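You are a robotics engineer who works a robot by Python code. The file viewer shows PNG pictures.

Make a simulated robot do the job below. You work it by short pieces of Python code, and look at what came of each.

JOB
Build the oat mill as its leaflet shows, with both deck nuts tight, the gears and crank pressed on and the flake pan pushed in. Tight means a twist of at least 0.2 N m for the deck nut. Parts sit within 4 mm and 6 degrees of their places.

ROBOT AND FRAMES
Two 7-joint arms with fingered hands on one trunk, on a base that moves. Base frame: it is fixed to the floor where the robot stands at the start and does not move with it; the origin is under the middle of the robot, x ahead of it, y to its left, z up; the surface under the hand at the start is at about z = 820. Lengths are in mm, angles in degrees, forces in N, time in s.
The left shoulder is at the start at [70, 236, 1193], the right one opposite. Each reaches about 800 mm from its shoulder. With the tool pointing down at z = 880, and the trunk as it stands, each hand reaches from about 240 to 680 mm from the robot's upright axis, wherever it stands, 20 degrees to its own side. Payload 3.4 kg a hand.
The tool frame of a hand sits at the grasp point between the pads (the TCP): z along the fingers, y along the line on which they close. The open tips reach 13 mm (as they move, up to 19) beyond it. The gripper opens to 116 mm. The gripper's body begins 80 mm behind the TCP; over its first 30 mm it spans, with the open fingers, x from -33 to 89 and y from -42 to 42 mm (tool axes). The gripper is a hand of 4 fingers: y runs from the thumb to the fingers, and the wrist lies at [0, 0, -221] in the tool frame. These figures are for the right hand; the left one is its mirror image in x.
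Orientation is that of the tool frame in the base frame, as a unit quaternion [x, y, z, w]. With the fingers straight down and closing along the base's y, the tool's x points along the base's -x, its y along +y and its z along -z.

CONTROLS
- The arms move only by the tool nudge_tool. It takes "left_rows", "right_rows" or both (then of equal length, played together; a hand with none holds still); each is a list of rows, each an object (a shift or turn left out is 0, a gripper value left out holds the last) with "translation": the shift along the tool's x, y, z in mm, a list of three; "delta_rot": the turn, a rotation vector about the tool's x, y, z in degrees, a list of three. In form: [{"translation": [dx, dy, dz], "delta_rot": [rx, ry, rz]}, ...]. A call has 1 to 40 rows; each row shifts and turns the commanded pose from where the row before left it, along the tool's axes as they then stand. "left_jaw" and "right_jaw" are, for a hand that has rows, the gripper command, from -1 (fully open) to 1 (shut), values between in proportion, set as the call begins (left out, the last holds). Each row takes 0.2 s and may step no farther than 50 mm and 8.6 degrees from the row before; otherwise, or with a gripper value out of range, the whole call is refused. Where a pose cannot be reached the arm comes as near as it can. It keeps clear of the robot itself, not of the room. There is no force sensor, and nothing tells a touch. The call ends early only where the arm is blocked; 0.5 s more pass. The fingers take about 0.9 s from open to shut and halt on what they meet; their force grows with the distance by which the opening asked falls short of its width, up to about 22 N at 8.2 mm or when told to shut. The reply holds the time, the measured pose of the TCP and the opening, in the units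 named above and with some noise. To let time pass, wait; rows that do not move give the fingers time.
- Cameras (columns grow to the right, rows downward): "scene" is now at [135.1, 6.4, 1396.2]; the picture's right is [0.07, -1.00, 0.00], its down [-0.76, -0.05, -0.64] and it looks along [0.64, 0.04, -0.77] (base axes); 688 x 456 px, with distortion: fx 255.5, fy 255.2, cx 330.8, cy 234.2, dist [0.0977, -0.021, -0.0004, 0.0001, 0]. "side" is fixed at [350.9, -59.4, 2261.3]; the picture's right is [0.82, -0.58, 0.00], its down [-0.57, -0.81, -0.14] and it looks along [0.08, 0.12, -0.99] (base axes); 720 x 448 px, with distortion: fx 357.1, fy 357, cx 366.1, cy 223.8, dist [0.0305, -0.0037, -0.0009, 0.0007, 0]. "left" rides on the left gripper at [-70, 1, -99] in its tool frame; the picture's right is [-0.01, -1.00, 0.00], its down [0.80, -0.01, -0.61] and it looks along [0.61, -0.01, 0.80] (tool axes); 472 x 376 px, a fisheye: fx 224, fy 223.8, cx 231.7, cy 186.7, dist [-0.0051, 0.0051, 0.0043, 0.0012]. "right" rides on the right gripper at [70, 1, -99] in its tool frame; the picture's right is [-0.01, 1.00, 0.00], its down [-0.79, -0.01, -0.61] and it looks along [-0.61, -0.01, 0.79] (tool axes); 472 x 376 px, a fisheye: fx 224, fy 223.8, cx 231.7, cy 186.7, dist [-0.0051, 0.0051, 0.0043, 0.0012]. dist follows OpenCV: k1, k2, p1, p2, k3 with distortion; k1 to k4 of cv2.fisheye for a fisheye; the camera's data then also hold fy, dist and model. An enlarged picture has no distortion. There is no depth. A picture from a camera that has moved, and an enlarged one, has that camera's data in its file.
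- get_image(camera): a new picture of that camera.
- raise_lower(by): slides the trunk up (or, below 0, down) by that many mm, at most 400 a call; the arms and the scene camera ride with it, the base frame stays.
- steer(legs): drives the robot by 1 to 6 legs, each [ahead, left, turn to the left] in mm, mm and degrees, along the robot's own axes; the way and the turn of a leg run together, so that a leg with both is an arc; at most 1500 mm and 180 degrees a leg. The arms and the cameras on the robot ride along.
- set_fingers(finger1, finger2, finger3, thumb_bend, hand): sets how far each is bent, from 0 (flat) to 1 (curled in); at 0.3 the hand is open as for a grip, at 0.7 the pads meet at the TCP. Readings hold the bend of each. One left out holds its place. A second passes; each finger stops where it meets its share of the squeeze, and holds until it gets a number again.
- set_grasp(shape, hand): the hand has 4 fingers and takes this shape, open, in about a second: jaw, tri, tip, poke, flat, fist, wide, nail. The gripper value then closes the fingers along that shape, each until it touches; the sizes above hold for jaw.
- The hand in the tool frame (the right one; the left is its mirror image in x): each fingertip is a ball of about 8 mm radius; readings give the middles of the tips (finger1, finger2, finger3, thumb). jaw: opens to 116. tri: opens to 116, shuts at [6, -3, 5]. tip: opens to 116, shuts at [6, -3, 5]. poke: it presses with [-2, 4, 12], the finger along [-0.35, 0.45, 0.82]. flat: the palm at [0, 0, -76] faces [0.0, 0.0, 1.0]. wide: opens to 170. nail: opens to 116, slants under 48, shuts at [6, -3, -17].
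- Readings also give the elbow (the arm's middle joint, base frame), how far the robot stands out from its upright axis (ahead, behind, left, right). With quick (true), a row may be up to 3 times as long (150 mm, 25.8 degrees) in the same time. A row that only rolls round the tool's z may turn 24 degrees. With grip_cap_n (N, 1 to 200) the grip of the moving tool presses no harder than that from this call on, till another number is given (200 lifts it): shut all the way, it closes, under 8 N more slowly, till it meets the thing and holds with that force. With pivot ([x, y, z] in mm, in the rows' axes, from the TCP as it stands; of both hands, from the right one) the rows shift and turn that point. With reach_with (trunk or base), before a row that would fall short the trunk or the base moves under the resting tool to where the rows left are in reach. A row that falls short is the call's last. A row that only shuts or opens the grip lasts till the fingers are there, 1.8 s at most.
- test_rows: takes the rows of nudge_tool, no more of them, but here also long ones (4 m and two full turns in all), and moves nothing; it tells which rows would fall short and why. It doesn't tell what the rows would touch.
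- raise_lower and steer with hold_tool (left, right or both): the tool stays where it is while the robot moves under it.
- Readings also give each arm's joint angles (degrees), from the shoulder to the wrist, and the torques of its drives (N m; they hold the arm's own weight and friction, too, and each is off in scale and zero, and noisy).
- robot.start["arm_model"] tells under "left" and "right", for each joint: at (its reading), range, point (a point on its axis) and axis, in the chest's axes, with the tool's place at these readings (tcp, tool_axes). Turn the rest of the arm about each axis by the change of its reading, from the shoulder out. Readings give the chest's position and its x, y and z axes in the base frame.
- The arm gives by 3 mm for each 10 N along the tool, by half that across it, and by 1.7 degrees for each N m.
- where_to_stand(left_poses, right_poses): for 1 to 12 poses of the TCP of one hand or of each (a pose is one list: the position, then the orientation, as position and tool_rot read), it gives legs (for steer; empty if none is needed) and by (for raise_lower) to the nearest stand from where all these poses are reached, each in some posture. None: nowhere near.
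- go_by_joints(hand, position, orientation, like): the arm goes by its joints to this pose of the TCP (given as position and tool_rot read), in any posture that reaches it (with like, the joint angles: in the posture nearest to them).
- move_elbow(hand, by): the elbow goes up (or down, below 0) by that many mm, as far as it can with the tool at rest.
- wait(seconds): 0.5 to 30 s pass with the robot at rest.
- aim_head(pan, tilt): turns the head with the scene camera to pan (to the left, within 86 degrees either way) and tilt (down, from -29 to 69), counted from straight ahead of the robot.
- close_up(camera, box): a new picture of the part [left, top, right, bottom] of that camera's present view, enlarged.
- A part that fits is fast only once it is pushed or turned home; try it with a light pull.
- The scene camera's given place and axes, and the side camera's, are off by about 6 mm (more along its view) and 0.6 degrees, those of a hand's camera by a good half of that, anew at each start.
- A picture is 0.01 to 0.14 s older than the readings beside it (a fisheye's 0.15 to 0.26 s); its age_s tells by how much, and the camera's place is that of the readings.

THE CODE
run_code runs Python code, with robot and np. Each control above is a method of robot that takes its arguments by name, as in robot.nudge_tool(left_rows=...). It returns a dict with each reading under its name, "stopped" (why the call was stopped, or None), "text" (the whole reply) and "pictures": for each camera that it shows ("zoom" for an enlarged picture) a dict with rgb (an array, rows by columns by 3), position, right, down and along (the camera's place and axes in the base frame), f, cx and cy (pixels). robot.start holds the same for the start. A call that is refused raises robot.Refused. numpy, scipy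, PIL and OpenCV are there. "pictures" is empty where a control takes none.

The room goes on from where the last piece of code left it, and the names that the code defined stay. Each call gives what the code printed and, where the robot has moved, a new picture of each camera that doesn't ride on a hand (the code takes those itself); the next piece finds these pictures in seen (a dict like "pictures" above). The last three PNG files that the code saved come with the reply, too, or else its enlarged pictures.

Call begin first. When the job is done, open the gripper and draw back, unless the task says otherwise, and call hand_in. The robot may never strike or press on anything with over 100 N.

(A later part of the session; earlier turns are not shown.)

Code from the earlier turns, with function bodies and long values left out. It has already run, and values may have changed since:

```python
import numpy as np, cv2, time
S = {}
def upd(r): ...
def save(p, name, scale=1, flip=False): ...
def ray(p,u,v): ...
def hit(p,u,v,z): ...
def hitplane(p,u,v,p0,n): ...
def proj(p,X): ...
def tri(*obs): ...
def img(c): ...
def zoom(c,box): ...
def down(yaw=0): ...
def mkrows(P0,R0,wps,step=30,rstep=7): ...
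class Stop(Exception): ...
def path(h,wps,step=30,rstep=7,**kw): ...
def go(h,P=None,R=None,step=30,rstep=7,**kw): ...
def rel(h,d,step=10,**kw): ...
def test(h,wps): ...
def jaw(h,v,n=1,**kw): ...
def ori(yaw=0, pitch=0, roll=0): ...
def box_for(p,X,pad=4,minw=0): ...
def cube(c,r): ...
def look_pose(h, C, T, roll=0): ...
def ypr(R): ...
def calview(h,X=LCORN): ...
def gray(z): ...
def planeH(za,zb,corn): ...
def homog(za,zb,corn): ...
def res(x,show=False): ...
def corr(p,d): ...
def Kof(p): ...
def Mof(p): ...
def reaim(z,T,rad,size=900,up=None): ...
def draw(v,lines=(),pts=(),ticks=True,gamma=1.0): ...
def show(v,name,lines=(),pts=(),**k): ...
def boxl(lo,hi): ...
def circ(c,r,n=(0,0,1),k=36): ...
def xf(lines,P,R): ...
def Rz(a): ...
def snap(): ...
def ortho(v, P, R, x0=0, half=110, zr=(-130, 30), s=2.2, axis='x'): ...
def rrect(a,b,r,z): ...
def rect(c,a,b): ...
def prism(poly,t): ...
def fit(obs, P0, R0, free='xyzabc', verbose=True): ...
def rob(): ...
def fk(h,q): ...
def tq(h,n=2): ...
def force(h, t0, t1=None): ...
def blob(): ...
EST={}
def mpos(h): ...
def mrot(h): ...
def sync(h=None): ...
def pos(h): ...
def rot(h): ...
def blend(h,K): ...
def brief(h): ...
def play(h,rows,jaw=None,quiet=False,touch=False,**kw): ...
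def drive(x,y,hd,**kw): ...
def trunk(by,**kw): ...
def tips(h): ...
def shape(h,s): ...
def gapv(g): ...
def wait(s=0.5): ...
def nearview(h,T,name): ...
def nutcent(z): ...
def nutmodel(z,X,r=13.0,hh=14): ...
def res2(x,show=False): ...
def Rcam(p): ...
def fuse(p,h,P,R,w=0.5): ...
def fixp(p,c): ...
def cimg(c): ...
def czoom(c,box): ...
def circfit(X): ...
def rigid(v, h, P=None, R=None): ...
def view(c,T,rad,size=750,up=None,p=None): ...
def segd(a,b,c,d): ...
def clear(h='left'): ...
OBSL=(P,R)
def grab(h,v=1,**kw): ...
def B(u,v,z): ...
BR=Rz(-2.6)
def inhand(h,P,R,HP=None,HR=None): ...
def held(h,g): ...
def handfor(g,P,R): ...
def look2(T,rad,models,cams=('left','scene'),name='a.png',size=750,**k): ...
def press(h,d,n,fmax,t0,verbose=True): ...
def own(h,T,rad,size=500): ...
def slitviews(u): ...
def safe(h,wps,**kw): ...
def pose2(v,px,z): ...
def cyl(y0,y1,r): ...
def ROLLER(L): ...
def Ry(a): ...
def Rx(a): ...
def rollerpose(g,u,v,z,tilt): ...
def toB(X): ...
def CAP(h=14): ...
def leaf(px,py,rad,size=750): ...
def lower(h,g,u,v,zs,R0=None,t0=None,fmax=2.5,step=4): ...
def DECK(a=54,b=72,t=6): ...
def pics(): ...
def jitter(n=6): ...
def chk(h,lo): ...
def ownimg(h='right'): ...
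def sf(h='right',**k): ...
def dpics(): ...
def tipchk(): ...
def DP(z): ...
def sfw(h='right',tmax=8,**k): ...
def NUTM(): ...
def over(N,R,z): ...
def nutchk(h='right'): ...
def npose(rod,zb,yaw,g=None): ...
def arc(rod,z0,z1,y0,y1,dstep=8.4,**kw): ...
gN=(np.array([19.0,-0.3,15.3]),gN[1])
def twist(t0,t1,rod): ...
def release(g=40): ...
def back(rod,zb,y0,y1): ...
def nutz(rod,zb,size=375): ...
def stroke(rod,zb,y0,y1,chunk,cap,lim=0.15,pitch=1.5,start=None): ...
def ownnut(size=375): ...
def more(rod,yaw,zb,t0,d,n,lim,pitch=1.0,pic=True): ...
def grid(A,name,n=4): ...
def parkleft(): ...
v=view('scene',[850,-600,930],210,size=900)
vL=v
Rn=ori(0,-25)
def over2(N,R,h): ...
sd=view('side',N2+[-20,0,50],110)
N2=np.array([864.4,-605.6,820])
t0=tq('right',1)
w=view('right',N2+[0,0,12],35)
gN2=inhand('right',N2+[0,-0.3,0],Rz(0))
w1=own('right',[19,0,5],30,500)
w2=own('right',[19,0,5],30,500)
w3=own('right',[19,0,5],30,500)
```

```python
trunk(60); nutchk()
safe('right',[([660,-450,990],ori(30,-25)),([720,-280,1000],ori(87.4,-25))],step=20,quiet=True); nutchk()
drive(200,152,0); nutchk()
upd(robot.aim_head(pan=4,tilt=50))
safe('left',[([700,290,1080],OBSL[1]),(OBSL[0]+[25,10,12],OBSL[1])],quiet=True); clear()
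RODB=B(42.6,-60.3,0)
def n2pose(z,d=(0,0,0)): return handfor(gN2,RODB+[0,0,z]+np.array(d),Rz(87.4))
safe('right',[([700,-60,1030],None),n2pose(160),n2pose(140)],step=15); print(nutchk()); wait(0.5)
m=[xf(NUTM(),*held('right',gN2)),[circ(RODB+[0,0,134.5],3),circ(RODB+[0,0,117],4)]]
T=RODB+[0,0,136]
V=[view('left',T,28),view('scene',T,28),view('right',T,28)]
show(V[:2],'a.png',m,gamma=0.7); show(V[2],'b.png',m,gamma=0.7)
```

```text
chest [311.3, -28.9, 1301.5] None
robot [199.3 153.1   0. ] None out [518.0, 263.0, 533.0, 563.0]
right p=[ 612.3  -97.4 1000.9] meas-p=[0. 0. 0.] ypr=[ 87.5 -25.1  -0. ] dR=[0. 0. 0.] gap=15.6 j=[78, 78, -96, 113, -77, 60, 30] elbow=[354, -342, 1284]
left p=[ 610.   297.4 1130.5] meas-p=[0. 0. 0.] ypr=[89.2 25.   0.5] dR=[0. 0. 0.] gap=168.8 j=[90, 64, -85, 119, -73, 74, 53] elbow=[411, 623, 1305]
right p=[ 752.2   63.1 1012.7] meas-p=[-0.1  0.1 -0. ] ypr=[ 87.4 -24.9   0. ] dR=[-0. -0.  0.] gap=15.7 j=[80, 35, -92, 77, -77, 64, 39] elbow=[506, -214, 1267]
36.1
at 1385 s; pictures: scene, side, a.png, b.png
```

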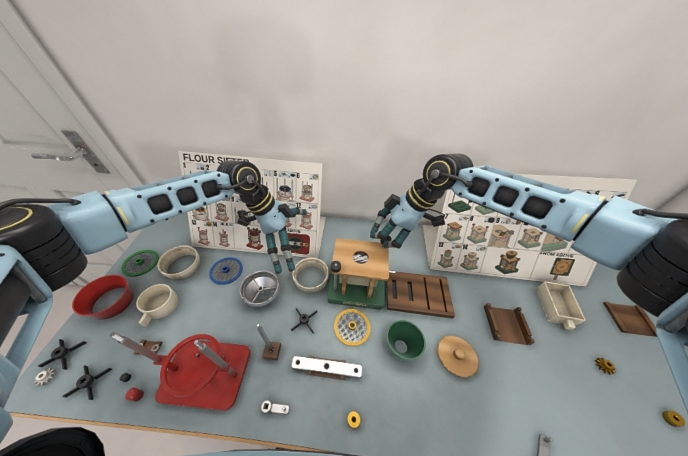

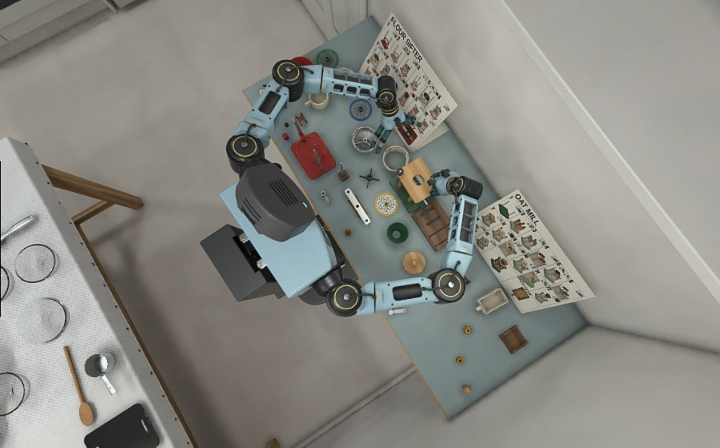

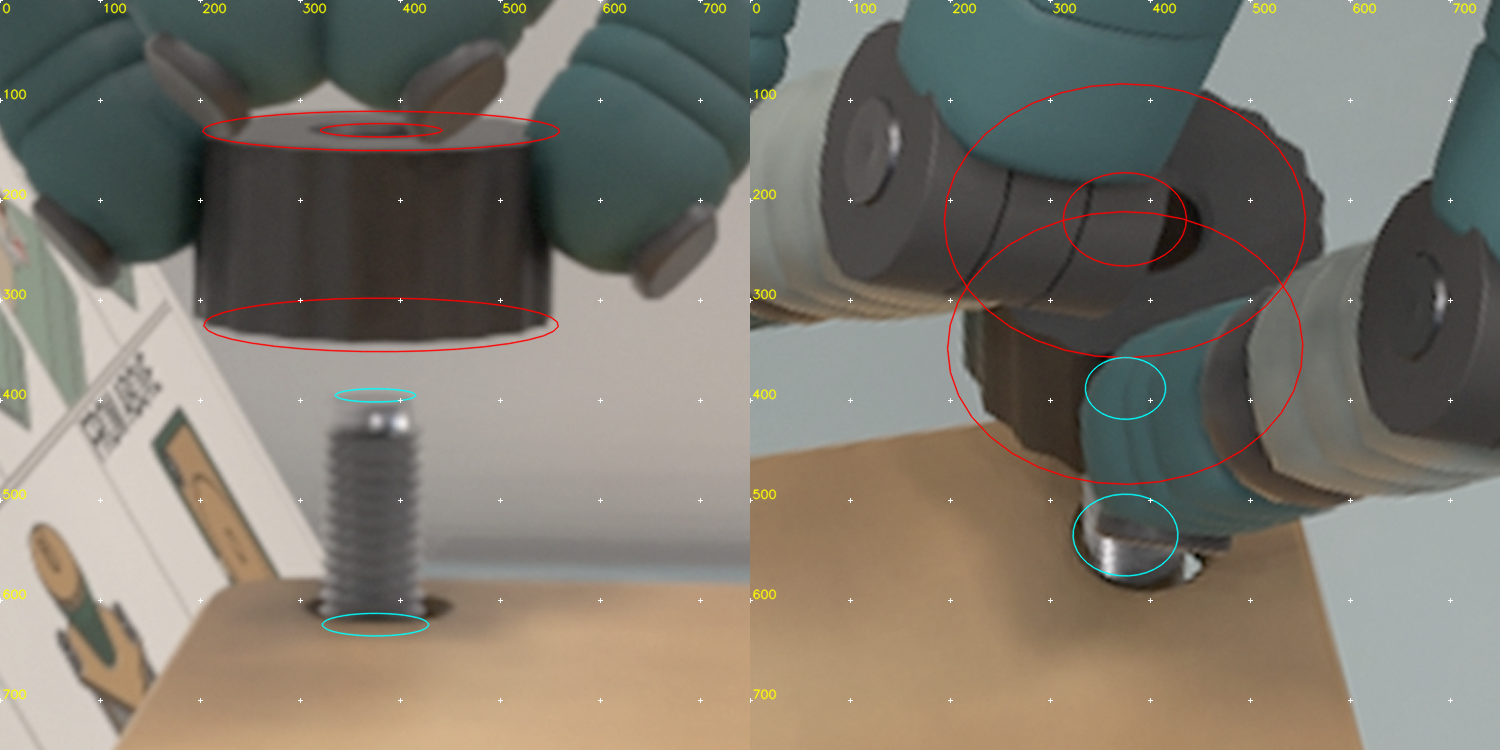

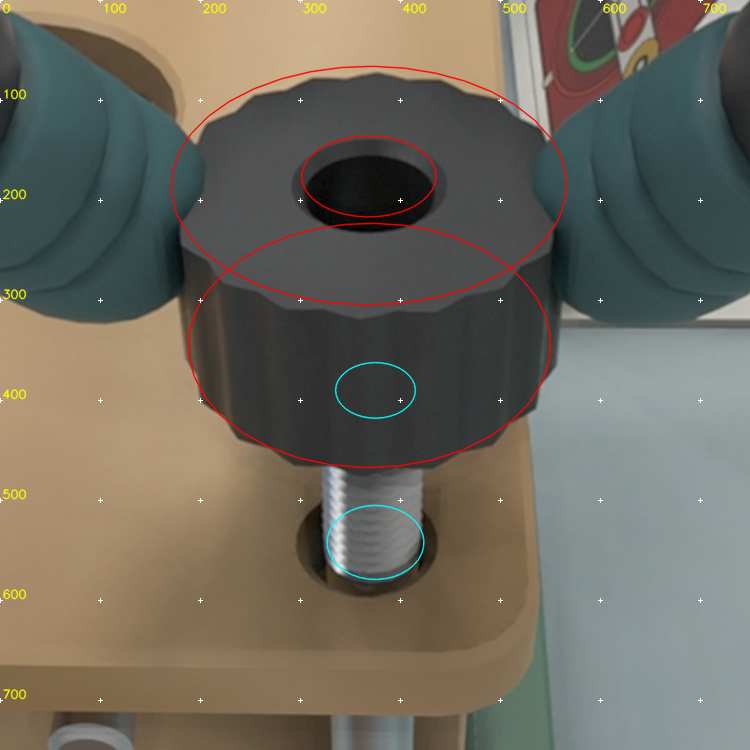

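```python
go('right',*n2pose(138,(0,0.3,0)),step=3,quiet=True); t0=tq('right')
for z in (134,131,128,125,123,121.5,120):
    go('right',*n2pose(z,(0,0.3,0)),step=3,touch=True,quiet=True); F,tw=force('right',t0,tq('right',1)); print(z,F,tw,mpos('right')-pos('right'))
    if F[2]<-2.5: break
T=RODB+[0,0,128]
V=[view('left',T,28),view('right',T,28)]
show(V,'a.png',gamma=0.7)
```

```text
134 [-0.1  0.4  0.2] 0.03 [-1.8 -1.  -0.2]
131 [-0.1 -0.1  0. ] 0.06 [-0.3 -0.4  0.7]
128 [0.3 0.1 0.3] 0.07 [ 0.1  0.7 -0.7]
125 [-0.1  0.3 -0. ] 0.01 [-0.5  0.1 -0.1]
123 [-0.1  0.3  1. ] 0.07 [-1.  -0.2  0.9]
121.5 [-1.2  0.6 -2.7] 0.08 [-1.3 -0.2  0. ]
at 1395 s; pictures: scene, side, a.png
```

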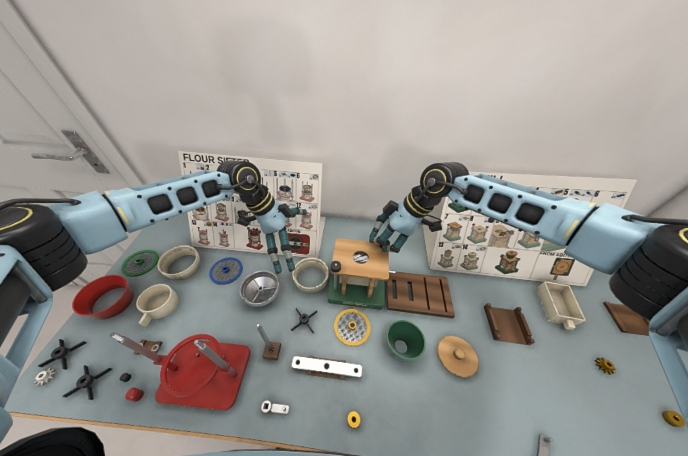

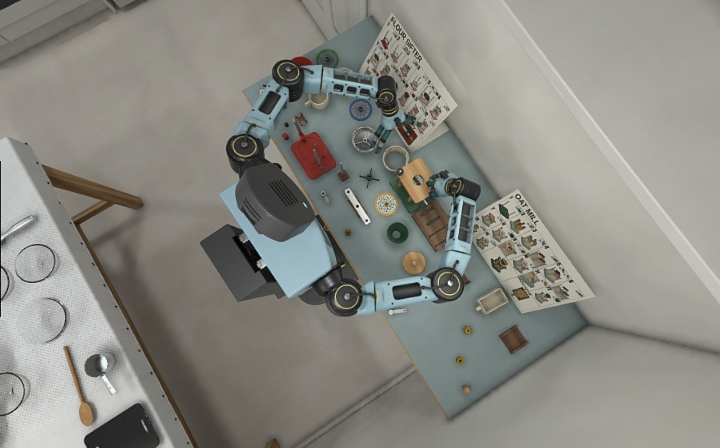

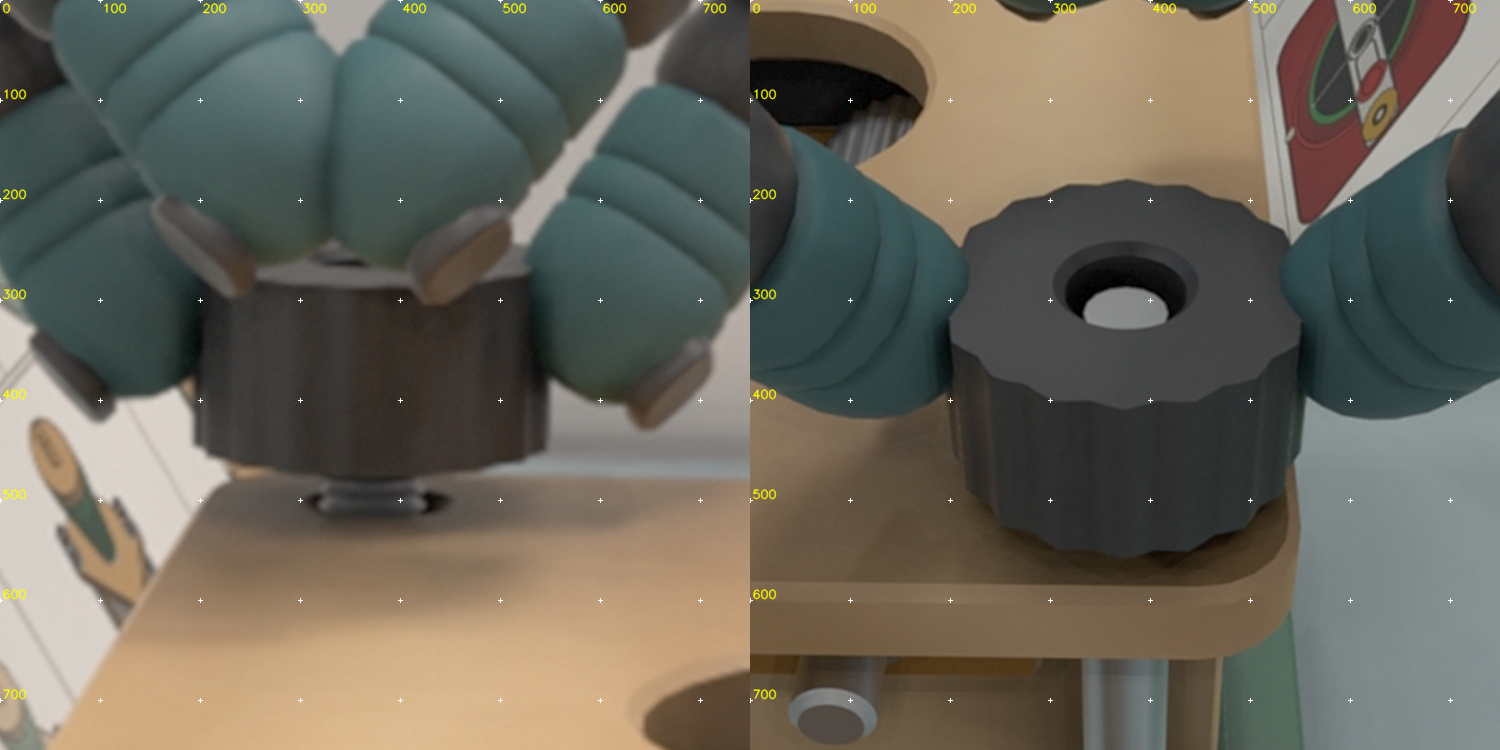

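```python
def resync(h,n=4,K=0.8):
    Ps=[];T=[]
    for i in range(n): wait(0.5); Ps.append(mpos(h)); T.append(S[h+'_joint torques'])
    EST[h][0]=EST[h][0]+K*(np.mean(Ps,0)-EST[h][0]); EST[h][2]=0.15; return np.mean(T,0)
def stroke(rod,zb,y0,y1,chunk,cap,lim=0.15,pitch=1.3,start=None,verbose=True):
    back(rod,zb+1.5,start,y0); resync('right')
    go('right',*npose(rod,zb,y0),touch=True,quiet=True); t0=tq('right',3)
    im=nutz(rod,zb)
    jaw('right',1,touch=True,quiet=True,grip_cap_n=cap); wait(1.2); yaw=y0; hitlim=False
    while yaw>y1+1:
        d=min(chunk,yaw-y1); arc(rod,zb,zb-pitch*d/360,yaw,yaw-d); yaw-=d; zb-=pitch*d/360
        r=twist(t0,tq('right',2),rod); print(round(yaw),r[0],r[1],float(r[2]),nutchk(),np.round(S['right_joint angles'][6]))
        if r[2]>lim: hitlim=True; break
    return yaw,zb,t0,hitlim,im
release()
go('right',pos('right')+[0,0,25],step=8,quiet=True)
RODB=B(42.3,-60.6,0); gN=(np.array([19.0,0,15.3]),gN[1])
safe('right',[npose(RODB,148,87.4)],quiet=True); safe('right',[npose(RODB,148,200),npose(RODB,148,290),npose(RODB,123,290)],quiet=True)
A=[];zb=121.3;start=290
for k in range(3):
    yaw,zb,t0,hl,im=stroke(RODB,zb,290,-20,104,14,start=start); A.append(im); release(); start=yaw
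    if hl: break
A.append(nutz(RODB,zb)); grid(A,'a.png'); print(zb)
```

```text
Traceback (most recent call last):
  File "code178", line 21, in <module>
    yaw,zb,t0,hl,im=stroke(RODB,zb,290,-20,104,14,start=start); A.append(im); release(); start=yaw
                    ~~~~~~^^^^^^^^^^^^^^^^^^^^^^^^^^^^^^^^^^^^
  File "code178", line 6, in stroke
    back(rod,zb+1.5,start,y0); resync('right')
    ~~~~^^^^^^^^^^^^^^^^^^^^^
  File "code163", line 8, in back
    n=int(np.ceil(abs(y1-y0)/8.4)); wps=[npose(rod,zb,y0+(y1-y0)*i/n) for i in range(0,n+1)]
                                                         ~~~~~~~~~^~
ZeroDivisionError: division by zero
at 1406 s; pictures: scene, side
```

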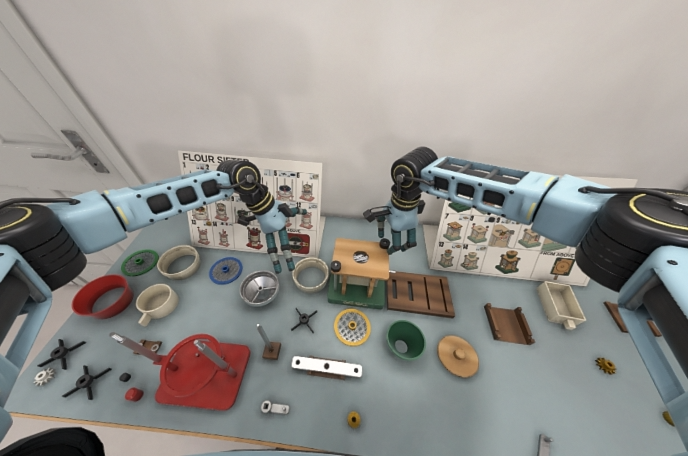

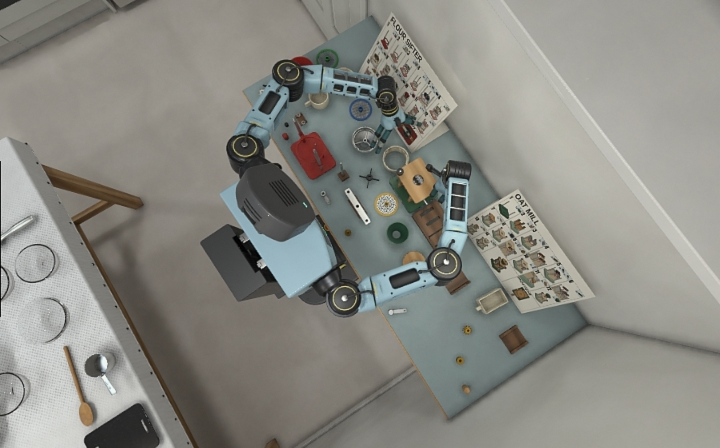

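```python
def back(rod,zb,y0,y1):
    n=max(1,int(np.ceil(abs(y1-y0)/8.4))); wps=[npose(rod,zb,y0+(y1-y0)*i/n) for i in range(0,n+1)]
    path('right',wps,step=50,rstep=8.6,quiet=True)
print(brief('right'))
A=[];zb=121.3;start=290
for k in range(3):
    yaw,zb,t0,hl,im=stroke(RODB,zb,290,-20,104,14,start=start); A.append(im); release(); start=yaw
    if hl: break
A.append(nutz(RODB,zb)); grid(A,'a.png'); print(zb)
```

```text
right p=[757.7  29.1 988.2] meas-p=[-0. -0. -0.] ypr=[-70.    0.1  -0.1] dR=[ 0.  0. -0.] gap=39.1 j=[85, 24, -101, 70, -90, 76, -154] elbow=[531, -166, 1281]
186 [ 6.8 -0.5  2.9] 0.06 0.04 36.5 -44.0
82 [ 0.8 -6.6  3.1] -0.03 0.0 36.1 57.0
-20 [-4.6 -1.9  2.4] -0.07 -0.01 36.6 154.0
186 [1.6 0.4 1.5] 0.02 0.02 36.5 -44.0
82 [ 2.7 -0.7  1.4] -0.01 0.04 36.5 57.0
-20 [ 1.6 -2.5  3.4] -0.01 0.02 36.5 155.0
186 [-2.4  0.3  0.5] 0.05 0.06 36.5 -44.0
82 [-3.   1.5  0.8] 0.11 0.05 37.3 57.0
-20 [-1.3  0.9  3.7] 0.02 0.01 37.3 155.0
117.94166666666668
at 1487 s; pictures: scene, side, a.png
```

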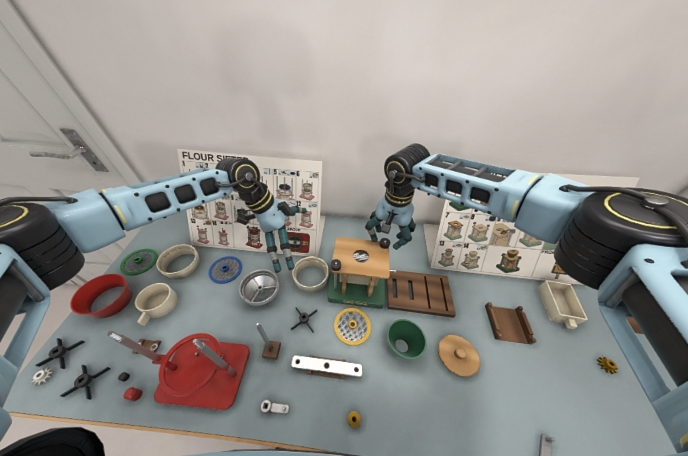

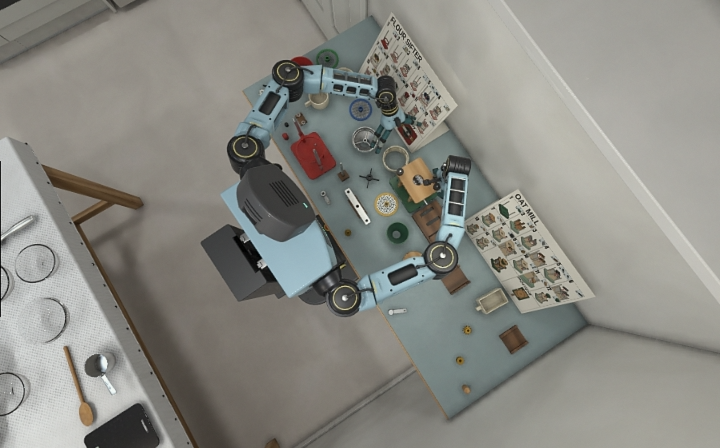

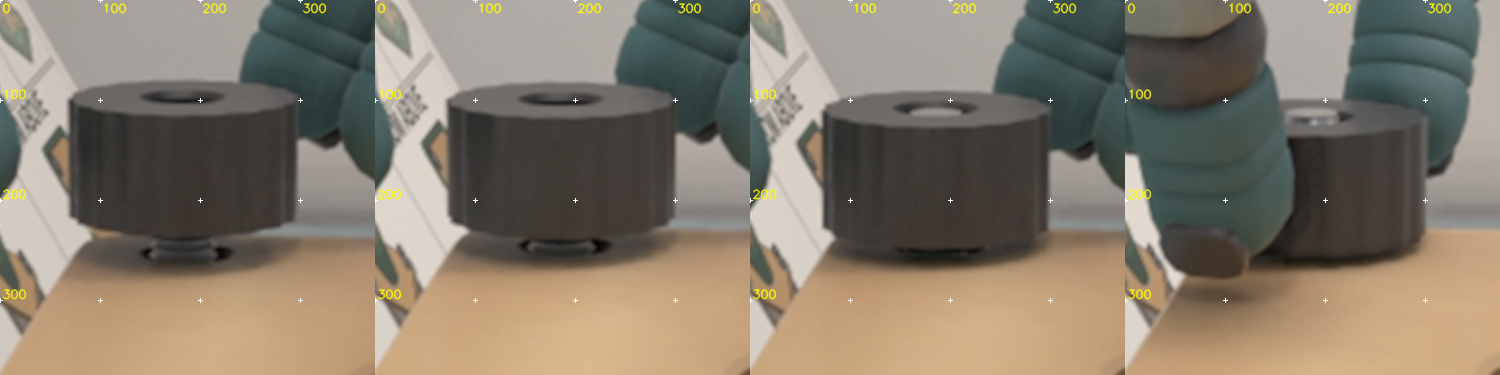

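```python
yaw,zb,t0,hl,im=stroke(RODB,117.3,290,-20,12,200,lim=0.17,pitch=0.8,start=-20)
print(yaw,zb,hl)
m=[xf(DECK(56,72),B(1.0,-0.5,117),BR)]
V=[view('left',B(0,20,110),85),view('left',RODB+[0,0,124],25)]
show(V,'a.png',m)
```

```text
278 [ 1.8 -0.6  1.6] 0.07 0.04 36.0 -141.0
266 [ 1.2  0.4 -0.1] 0.05 0.03 37.0 -128.0
254 [-0.9 -0.8  0.3] -0.01 0.0 37.0 -115.0
242 [0.8 0.5 0.4] 0.02 0.01 37.0 -102.0
230 [ 0.  -0.2 -1. ] 0.05 0.05 37.0 -90.0
218 [ 0.8 -0.4 -1.1] -0.01 -0.03 37.7 -77.0
206 [ 1.2 -0.2  0.8] -0.01 -0.02 36.9 -64.0
194 [ 2.3 -1.6  1.2] 0.02 -0.02 35.5 -52.0
182 [ 2.  -0.8  1.9] -0.02 -0.04 35.5 -39.0
170 [1.6 0.2 1.2] 0.01 0.02 37.4 -27.0
158 [ 2.4 -1.3  1.4] 0.0 -0.01 34.1 -15.0
146 [ 1.4 -1.4  0.8] -0.02 -0.03 37.2 -3.0
134 [ 1.6 -2.   1.3] -0.03 -0.03 35.5 8.0
122 [ 2.1 -0.6  0.7] 0.0 0.03 36.3 20.0
110 [ 1.7 -1.1  0.1] -0.06 -0.04 36.9 31.0
98 [ 0.4 -1.5  0.8] 0.01 0.01 36.9 42.0
86 [ 1.3 -1.5  0.9] -0.01 0.02 36.9 53.0
74 [ 1.  -1.3  0.9] -0.06 -0.03 36.4 64.0
62 [ 1.3 -1.6  0.2] -0.0 0.04 37.2 75.0
50 [ 0.6 -0.2  0.5] 0.02 0.03 37.5 87.0
38 [ 0.6 -1.5  0.6] -0.04 -0.01 34.7 98.0
26 [ 0.7 -1.3  0.6] -0.03 -0.0 34.7 109.0
14 [ 0.8 -0.3  0.9] -0.04 -0.03 36.3 121.0
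2 [ 1.6 -0.7  0.6] -0.01 0.01 36.3 132.0
-10 [-0.1 -1.3  0.9] -0.02 0.01 37.2 144.0
-20 [ 1.6 -1.6  1.7] 0.01 0.03 36.3 154.0
-20 116.611111111111 False
at 1555 s; pictures: scene, side, a.png
```

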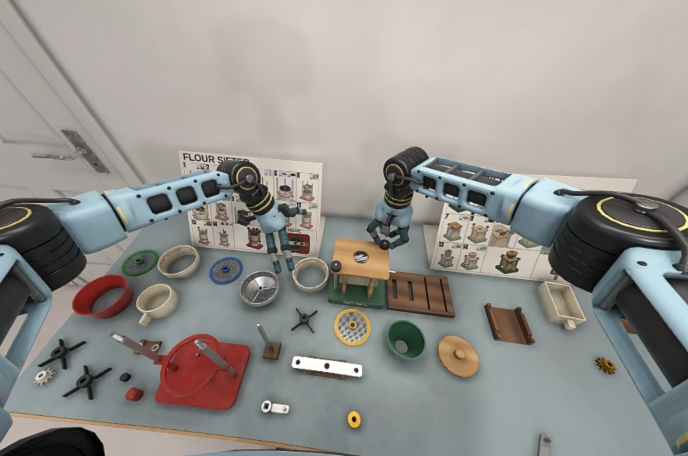

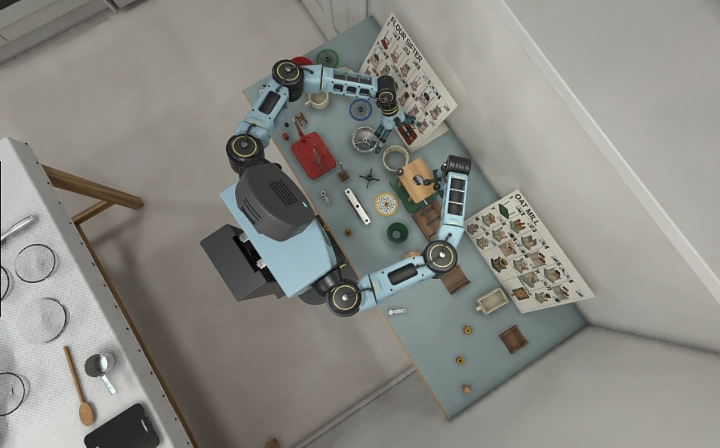

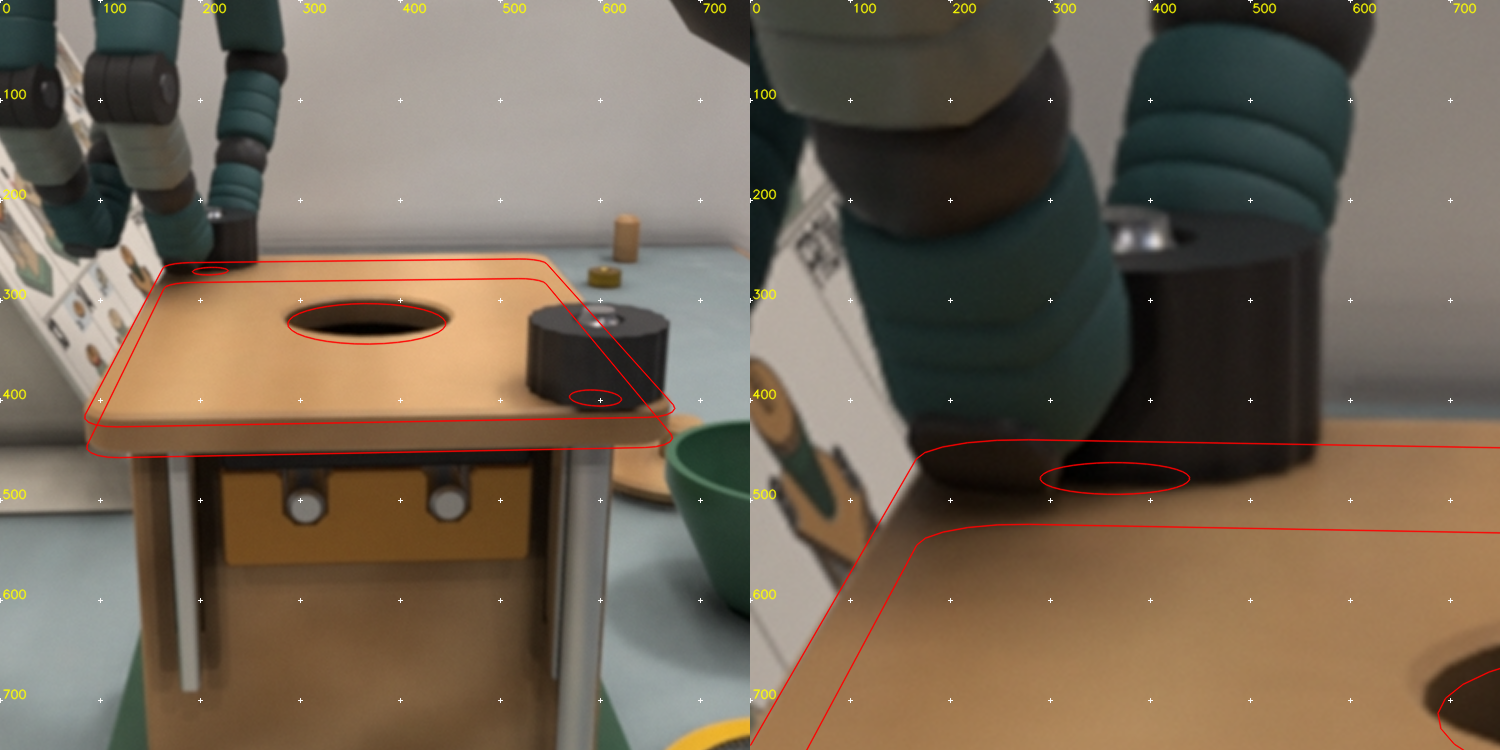

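```python
release()
yaw,zb,t0,hl,im=stroke(RODB,117.0,290,-20,10,200,lim=0.15,pitch=0.6,start=-20)
print(yaw,zb,hl)
V=[view('left',B(0,20,110),85),view('left',RODB+[0,0,124],25)]
show(V,'a.png',m)
```

```text
280 [0.8 1.3 1.2] 0.06 0.04 36.1 -143.0
270 [0.1 0.2 0.9] 0.01 0.01 36.1 -133.0
260 [ 0.8 -0.1  1.1] 0.04 0.02 36.1 -122.0
250 [-0.  -0.8  1.3] 0.08 0.08 34.9 -111.0
240 [-1.3  0.2  0.4] -0.01 0.01 34.9 -101.0
230 [-1.8 -0.1  0.4] 0.01 0.04 35.4 -90.0
220 [-2.2  0.   1. ] 0.03 0.06 36.0 -79.0
210 [-2.2  0.4  0.5] -0.03 -0.0 36.0 -69.0
200 [-1.7  0.8  0.4] 0.0 0.02 36.0 -58.0
190 [-1.5  1.4  0.8] 0.05 0.08 36.0 -48.0
180 [-2.2  2.   0.2] -0.03 0.01 35.8 -37.0
170 [-0.8  1.4  0.1] -0.02 0.0 35.8 -27.0
160 [-0.4  2.   0.2] 0.0 0.03 36.1 -18.0
150 [-1.   2.2  0.5] -0.04 -0.01 36.2 -8.0
140 [-1.3  1.2  1.2] 0.01 0.01 36.2 3.0
130 [-1.5  1.7  1. ] 0.07 0.07 36.2 12.0
120 [-0.4  1.7  1.1] 0.01 0.02 36.2 21.0
110 [-1.6  1.6  0.7] 0.07 0.05 36.2 31.0
100 [-1.3  0.7  0.4] 0.07 0.05 36.2 40.0
90 [-0.8  1.1  1.3] 0.1 0.08 36.2 50.0
80 [0.3 1.6 0.7] 0.04 0.04 36.4 59.0
70 [-0.1  1.4  0.8] 0.07 0.06 36.4 68.0
60 [-1.7  0.3  3.7] 0.1 0.07 35.4 77.0
50 [0.9 0.7 3.5] 0.16 0.16 35.4 86.0
50 116.60000000000002 True
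at 1622 s; pictures: scene, side, a.png
```

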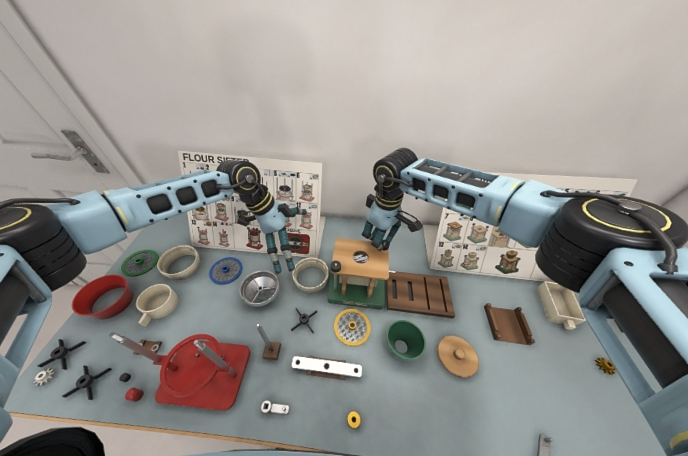

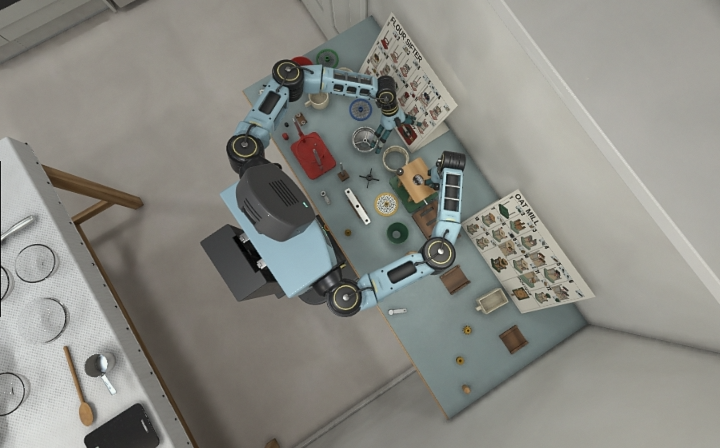

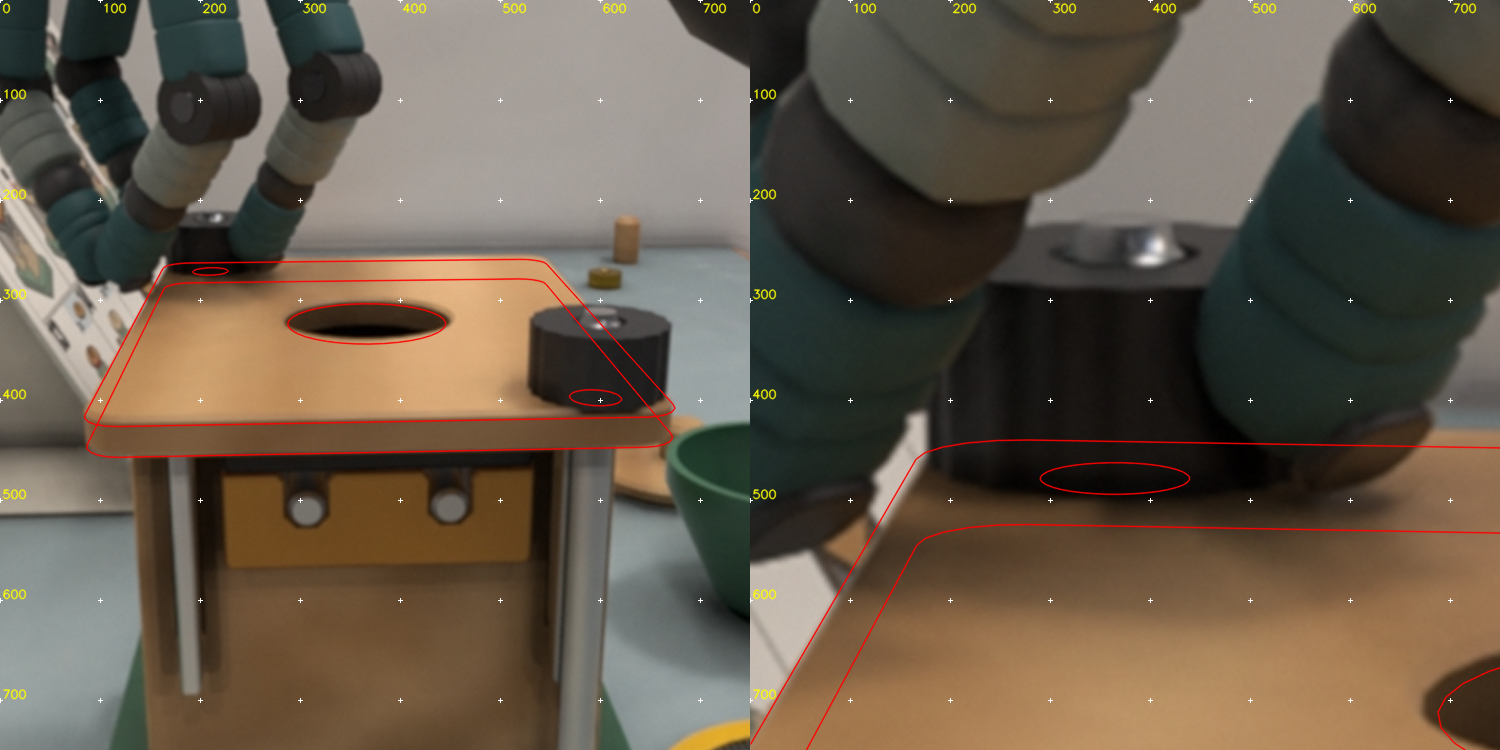

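```python
def ownnut(rod=None,size=375):
    rod=RODB if rod is None else rod
    v=view('right',rod+[0,0,128],20,size,up=-rot('right').apply([1.,0,0])); return draw(v,gamma=0.6)
def more(rod,yaw,zb,t0,d,n,lim,pitch=1.0,pic=True):
    A=[ownnut(rod)] if pic else []
    for k in range(n):
        arc(rod,zb,zb-pitch*d/360,yaw,yaw-d); yaw-=d; zb-=pitch*d/360
        r=twist(t0,tq('right',3),rod); print(round(yaw),r[0],r[1],float(r[2]),nutchk(),np.round(S['right_joint angles'][6]))
        if pic: A.append(ownnut(rod))
        if r[2]>lim: break
    return yaw,zb,A
yaw,zb,A=more(RODB,yaw,zb,t0,4,11,0.3,pitch=0)
grid(A,'a.png')
```

```text
46 [-0.4  0.5  3.3] 0.15 0.14 35.4 90.0
42 [-0.1  0.5  3.8] 0.18 0.17 35.4 94.0
38 [1.3 1.  3.8] 0.16 0.16 35.4 98.0
34 [0.  1.2 3.9] 0.15 0.13 35.4 102.0
30 [0.4 1.2 3.4] 0.19 0.17 35.4 105.0
26 [0.6 1.2 3.4] 0.24 0.23 35.4 109.0
22 [0.8 1.4 3.9] 0.23 0.21 35.4 113.0
18 [0.8 1.1 3.6] 0.25 0.24 35.9 116.0
14 [-1.2  1.   3.5] 0.3 0.28 35.9 121.0
10 [0.9 2.4 3.3] 0.34 0.3 35.9 124.0
6 [1.2 1.9 3.6] 0.32 0.29 35.9 128.0
at 1648 s; pictures: scene, side, a.png
```

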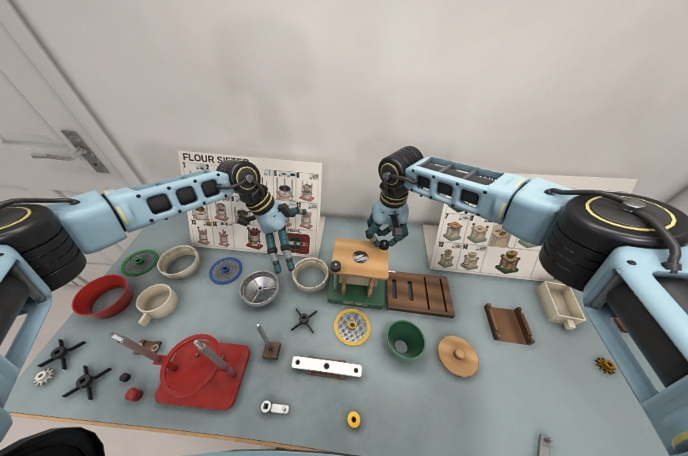

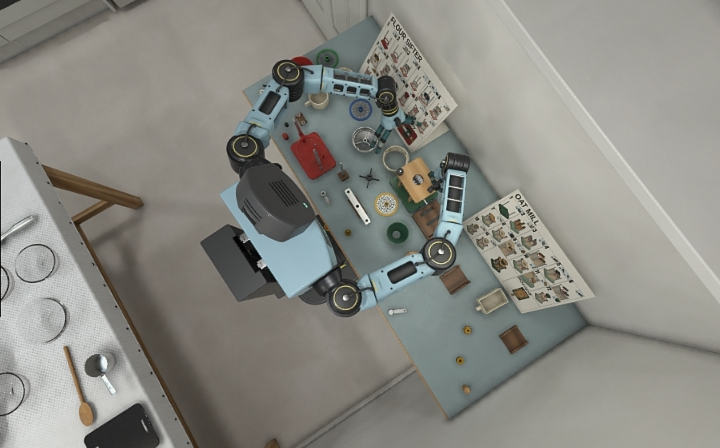

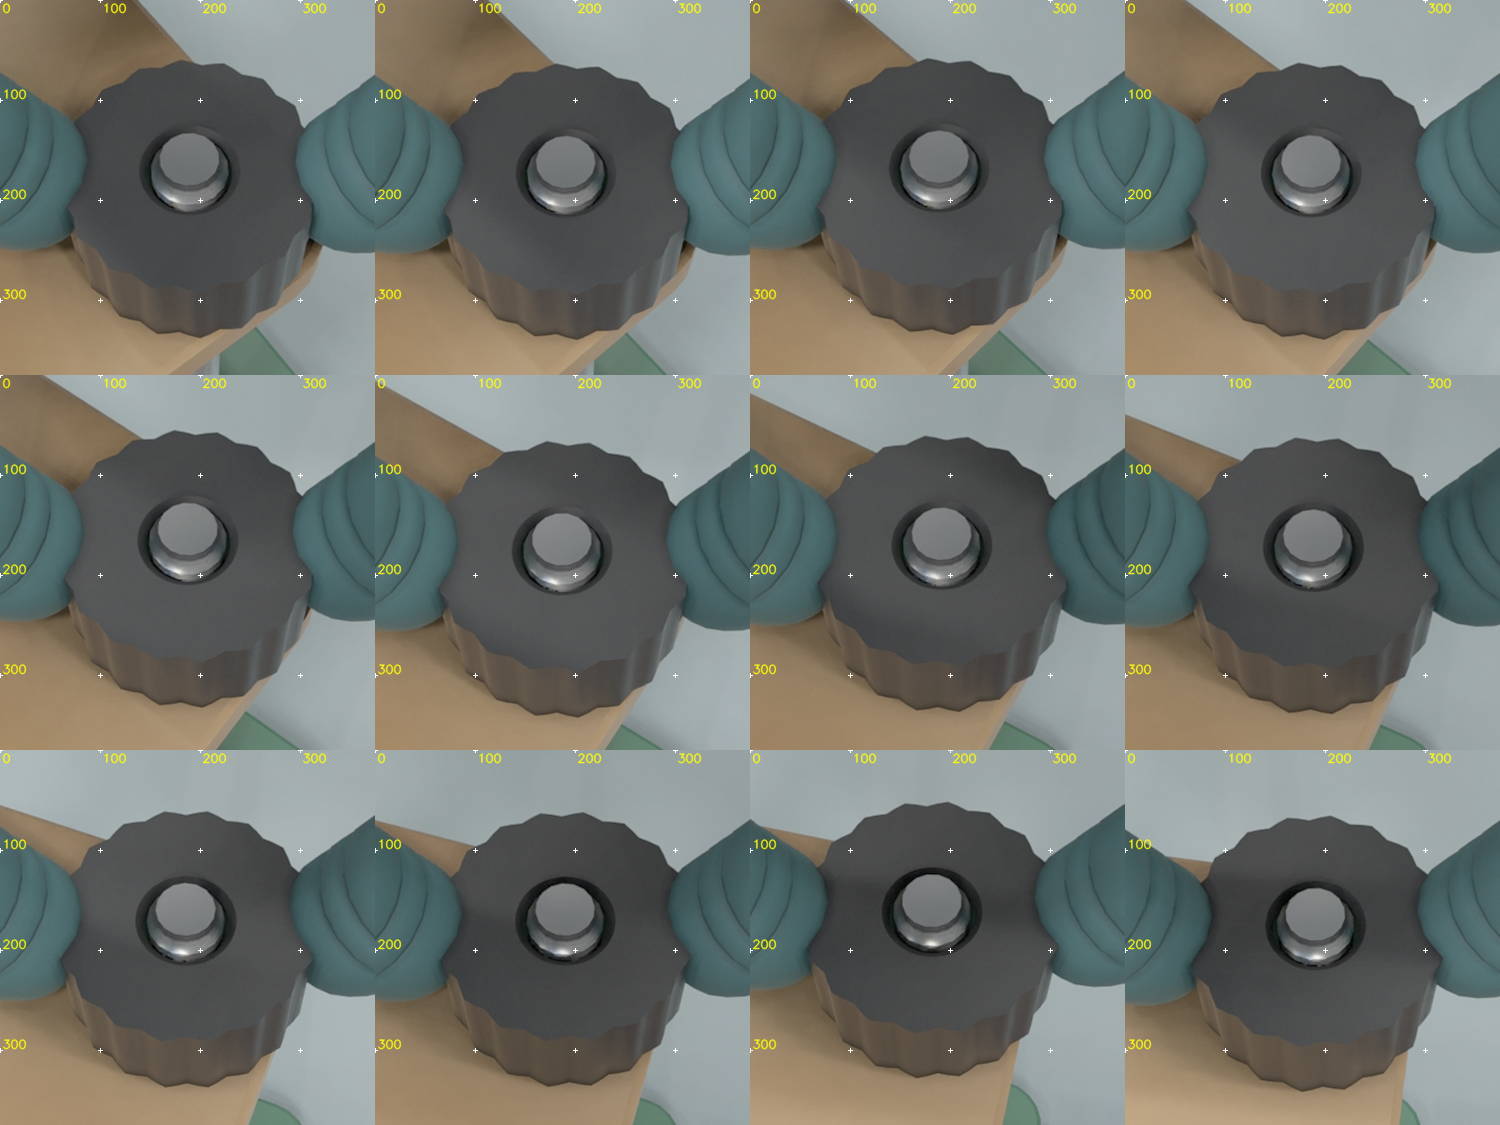

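```python
import inspect
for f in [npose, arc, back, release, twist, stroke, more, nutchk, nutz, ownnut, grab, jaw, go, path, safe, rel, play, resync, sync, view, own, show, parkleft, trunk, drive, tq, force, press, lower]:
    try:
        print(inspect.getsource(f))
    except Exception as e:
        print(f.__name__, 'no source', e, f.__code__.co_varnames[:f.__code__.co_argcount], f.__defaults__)
print(yaw, zb, gN, OBSL)
```

```text
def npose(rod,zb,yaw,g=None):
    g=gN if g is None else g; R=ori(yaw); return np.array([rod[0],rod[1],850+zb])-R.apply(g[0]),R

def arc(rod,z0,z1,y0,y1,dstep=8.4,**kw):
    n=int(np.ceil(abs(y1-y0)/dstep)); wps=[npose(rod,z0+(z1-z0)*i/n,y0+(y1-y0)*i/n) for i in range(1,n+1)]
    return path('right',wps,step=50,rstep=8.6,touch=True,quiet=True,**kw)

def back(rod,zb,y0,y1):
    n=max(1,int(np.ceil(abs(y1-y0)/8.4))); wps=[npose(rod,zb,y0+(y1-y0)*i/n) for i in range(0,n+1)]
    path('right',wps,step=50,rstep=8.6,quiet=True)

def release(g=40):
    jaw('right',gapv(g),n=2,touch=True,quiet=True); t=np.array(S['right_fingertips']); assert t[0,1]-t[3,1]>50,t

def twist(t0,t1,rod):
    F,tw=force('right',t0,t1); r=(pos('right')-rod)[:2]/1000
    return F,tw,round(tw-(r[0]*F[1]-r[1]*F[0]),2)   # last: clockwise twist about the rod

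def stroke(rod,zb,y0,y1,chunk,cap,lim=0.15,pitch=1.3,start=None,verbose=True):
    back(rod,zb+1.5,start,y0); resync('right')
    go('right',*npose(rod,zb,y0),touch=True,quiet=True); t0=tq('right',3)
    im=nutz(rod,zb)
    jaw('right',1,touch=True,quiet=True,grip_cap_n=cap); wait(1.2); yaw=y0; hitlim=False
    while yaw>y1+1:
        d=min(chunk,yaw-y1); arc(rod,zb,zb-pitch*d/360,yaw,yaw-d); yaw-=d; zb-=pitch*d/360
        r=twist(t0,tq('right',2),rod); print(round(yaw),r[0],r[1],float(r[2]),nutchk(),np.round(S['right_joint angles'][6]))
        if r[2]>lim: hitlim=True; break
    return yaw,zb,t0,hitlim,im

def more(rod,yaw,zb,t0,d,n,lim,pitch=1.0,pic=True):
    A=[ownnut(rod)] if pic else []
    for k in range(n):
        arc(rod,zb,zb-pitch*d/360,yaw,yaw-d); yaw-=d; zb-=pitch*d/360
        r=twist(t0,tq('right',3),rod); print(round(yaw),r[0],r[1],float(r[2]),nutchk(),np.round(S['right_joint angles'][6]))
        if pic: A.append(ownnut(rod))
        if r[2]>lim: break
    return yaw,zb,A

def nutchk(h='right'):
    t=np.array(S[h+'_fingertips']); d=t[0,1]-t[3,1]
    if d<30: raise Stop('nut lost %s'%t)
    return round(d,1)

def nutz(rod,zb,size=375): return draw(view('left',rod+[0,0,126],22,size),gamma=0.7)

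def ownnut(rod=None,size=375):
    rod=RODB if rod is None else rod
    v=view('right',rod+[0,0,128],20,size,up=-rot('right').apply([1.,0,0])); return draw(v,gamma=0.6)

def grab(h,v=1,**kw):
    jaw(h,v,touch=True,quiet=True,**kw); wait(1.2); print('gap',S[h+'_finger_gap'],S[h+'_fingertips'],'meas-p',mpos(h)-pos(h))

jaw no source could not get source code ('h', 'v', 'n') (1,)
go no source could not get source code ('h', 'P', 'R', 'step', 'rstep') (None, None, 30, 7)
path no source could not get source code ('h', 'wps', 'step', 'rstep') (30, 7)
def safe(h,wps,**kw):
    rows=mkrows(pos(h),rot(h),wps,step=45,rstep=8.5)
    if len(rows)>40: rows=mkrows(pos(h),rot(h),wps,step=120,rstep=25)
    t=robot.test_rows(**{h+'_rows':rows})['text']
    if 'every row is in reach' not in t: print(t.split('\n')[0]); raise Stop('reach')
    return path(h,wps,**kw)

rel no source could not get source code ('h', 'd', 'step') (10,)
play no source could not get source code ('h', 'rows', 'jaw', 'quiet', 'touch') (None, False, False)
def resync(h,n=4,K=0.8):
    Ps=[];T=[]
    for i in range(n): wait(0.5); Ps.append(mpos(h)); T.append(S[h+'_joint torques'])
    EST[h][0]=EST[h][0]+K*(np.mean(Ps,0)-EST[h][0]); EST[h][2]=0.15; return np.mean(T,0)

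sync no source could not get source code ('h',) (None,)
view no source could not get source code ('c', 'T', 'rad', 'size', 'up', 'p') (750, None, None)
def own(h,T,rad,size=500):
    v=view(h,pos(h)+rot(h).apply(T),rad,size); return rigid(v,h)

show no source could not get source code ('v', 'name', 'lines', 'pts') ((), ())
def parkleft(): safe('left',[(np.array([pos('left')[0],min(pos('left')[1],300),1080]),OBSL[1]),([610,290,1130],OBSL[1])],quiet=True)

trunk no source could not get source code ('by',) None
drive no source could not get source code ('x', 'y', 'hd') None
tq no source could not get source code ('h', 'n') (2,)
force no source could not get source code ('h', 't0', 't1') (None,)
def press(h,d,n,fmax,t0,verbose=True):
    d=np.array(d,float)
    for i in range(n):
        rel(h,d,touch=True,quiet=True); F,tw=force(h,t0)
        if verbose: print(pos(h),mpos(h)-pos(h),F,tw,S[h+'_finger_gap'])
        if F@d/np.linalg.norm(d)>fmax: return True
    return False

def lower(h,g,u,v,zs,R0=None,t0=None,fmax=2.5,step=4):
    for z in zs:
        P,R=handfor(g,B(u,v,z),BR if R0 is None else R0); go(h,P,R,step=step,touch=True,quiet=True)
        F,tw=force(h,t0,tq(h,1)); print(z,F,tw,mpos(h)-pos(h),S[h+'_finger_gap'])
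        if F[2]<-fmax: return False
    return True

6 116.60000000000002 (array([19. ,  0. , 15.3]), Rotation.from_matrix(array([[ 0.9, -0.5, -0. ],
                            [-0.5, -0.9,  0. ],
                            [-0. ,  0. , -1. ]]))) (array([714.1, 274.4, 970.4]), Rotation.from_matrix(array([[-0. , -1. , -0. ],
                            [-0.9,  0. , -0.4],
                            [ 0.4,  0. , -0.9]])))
at 1648 s; pictures: none, as the robot has not moved
```

```python
release()
print(pos('right'), ypr(rot('right')) if False else '', S['right_joint angles'])
P,R=npose(RODB,zb+50,yaw)
go('right',P,R,step=12,touch=True,quiet=True)
print(pos('right'),S['right_fingertips'])
v=view('left',B(0,0,115),110,750); show(v,'a',[])
```

```text
[770.7  49.5 981.9]  [82.9, 17.4, -98.4, 60.8, -91.0, 77.5, 127.9]
[ 770.7   49.5 1031.9] [[18.8, 28.1, 4.9], [-19.2, 28.8, 4.3], [-18.7, -28.1, 5.5], [18.8, -28.5, 4.6]]
Traceback (most recent call last):
  File "code184", line 6, in <module>
    v=view('left',B(0,0,115),110,750); show(v,'a',[])
                                       ~~~~^^^^^^^^^^
ValueError: unknown file extension:
at 1651 s; pictures: scene, side, 2884_zoom.png
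```

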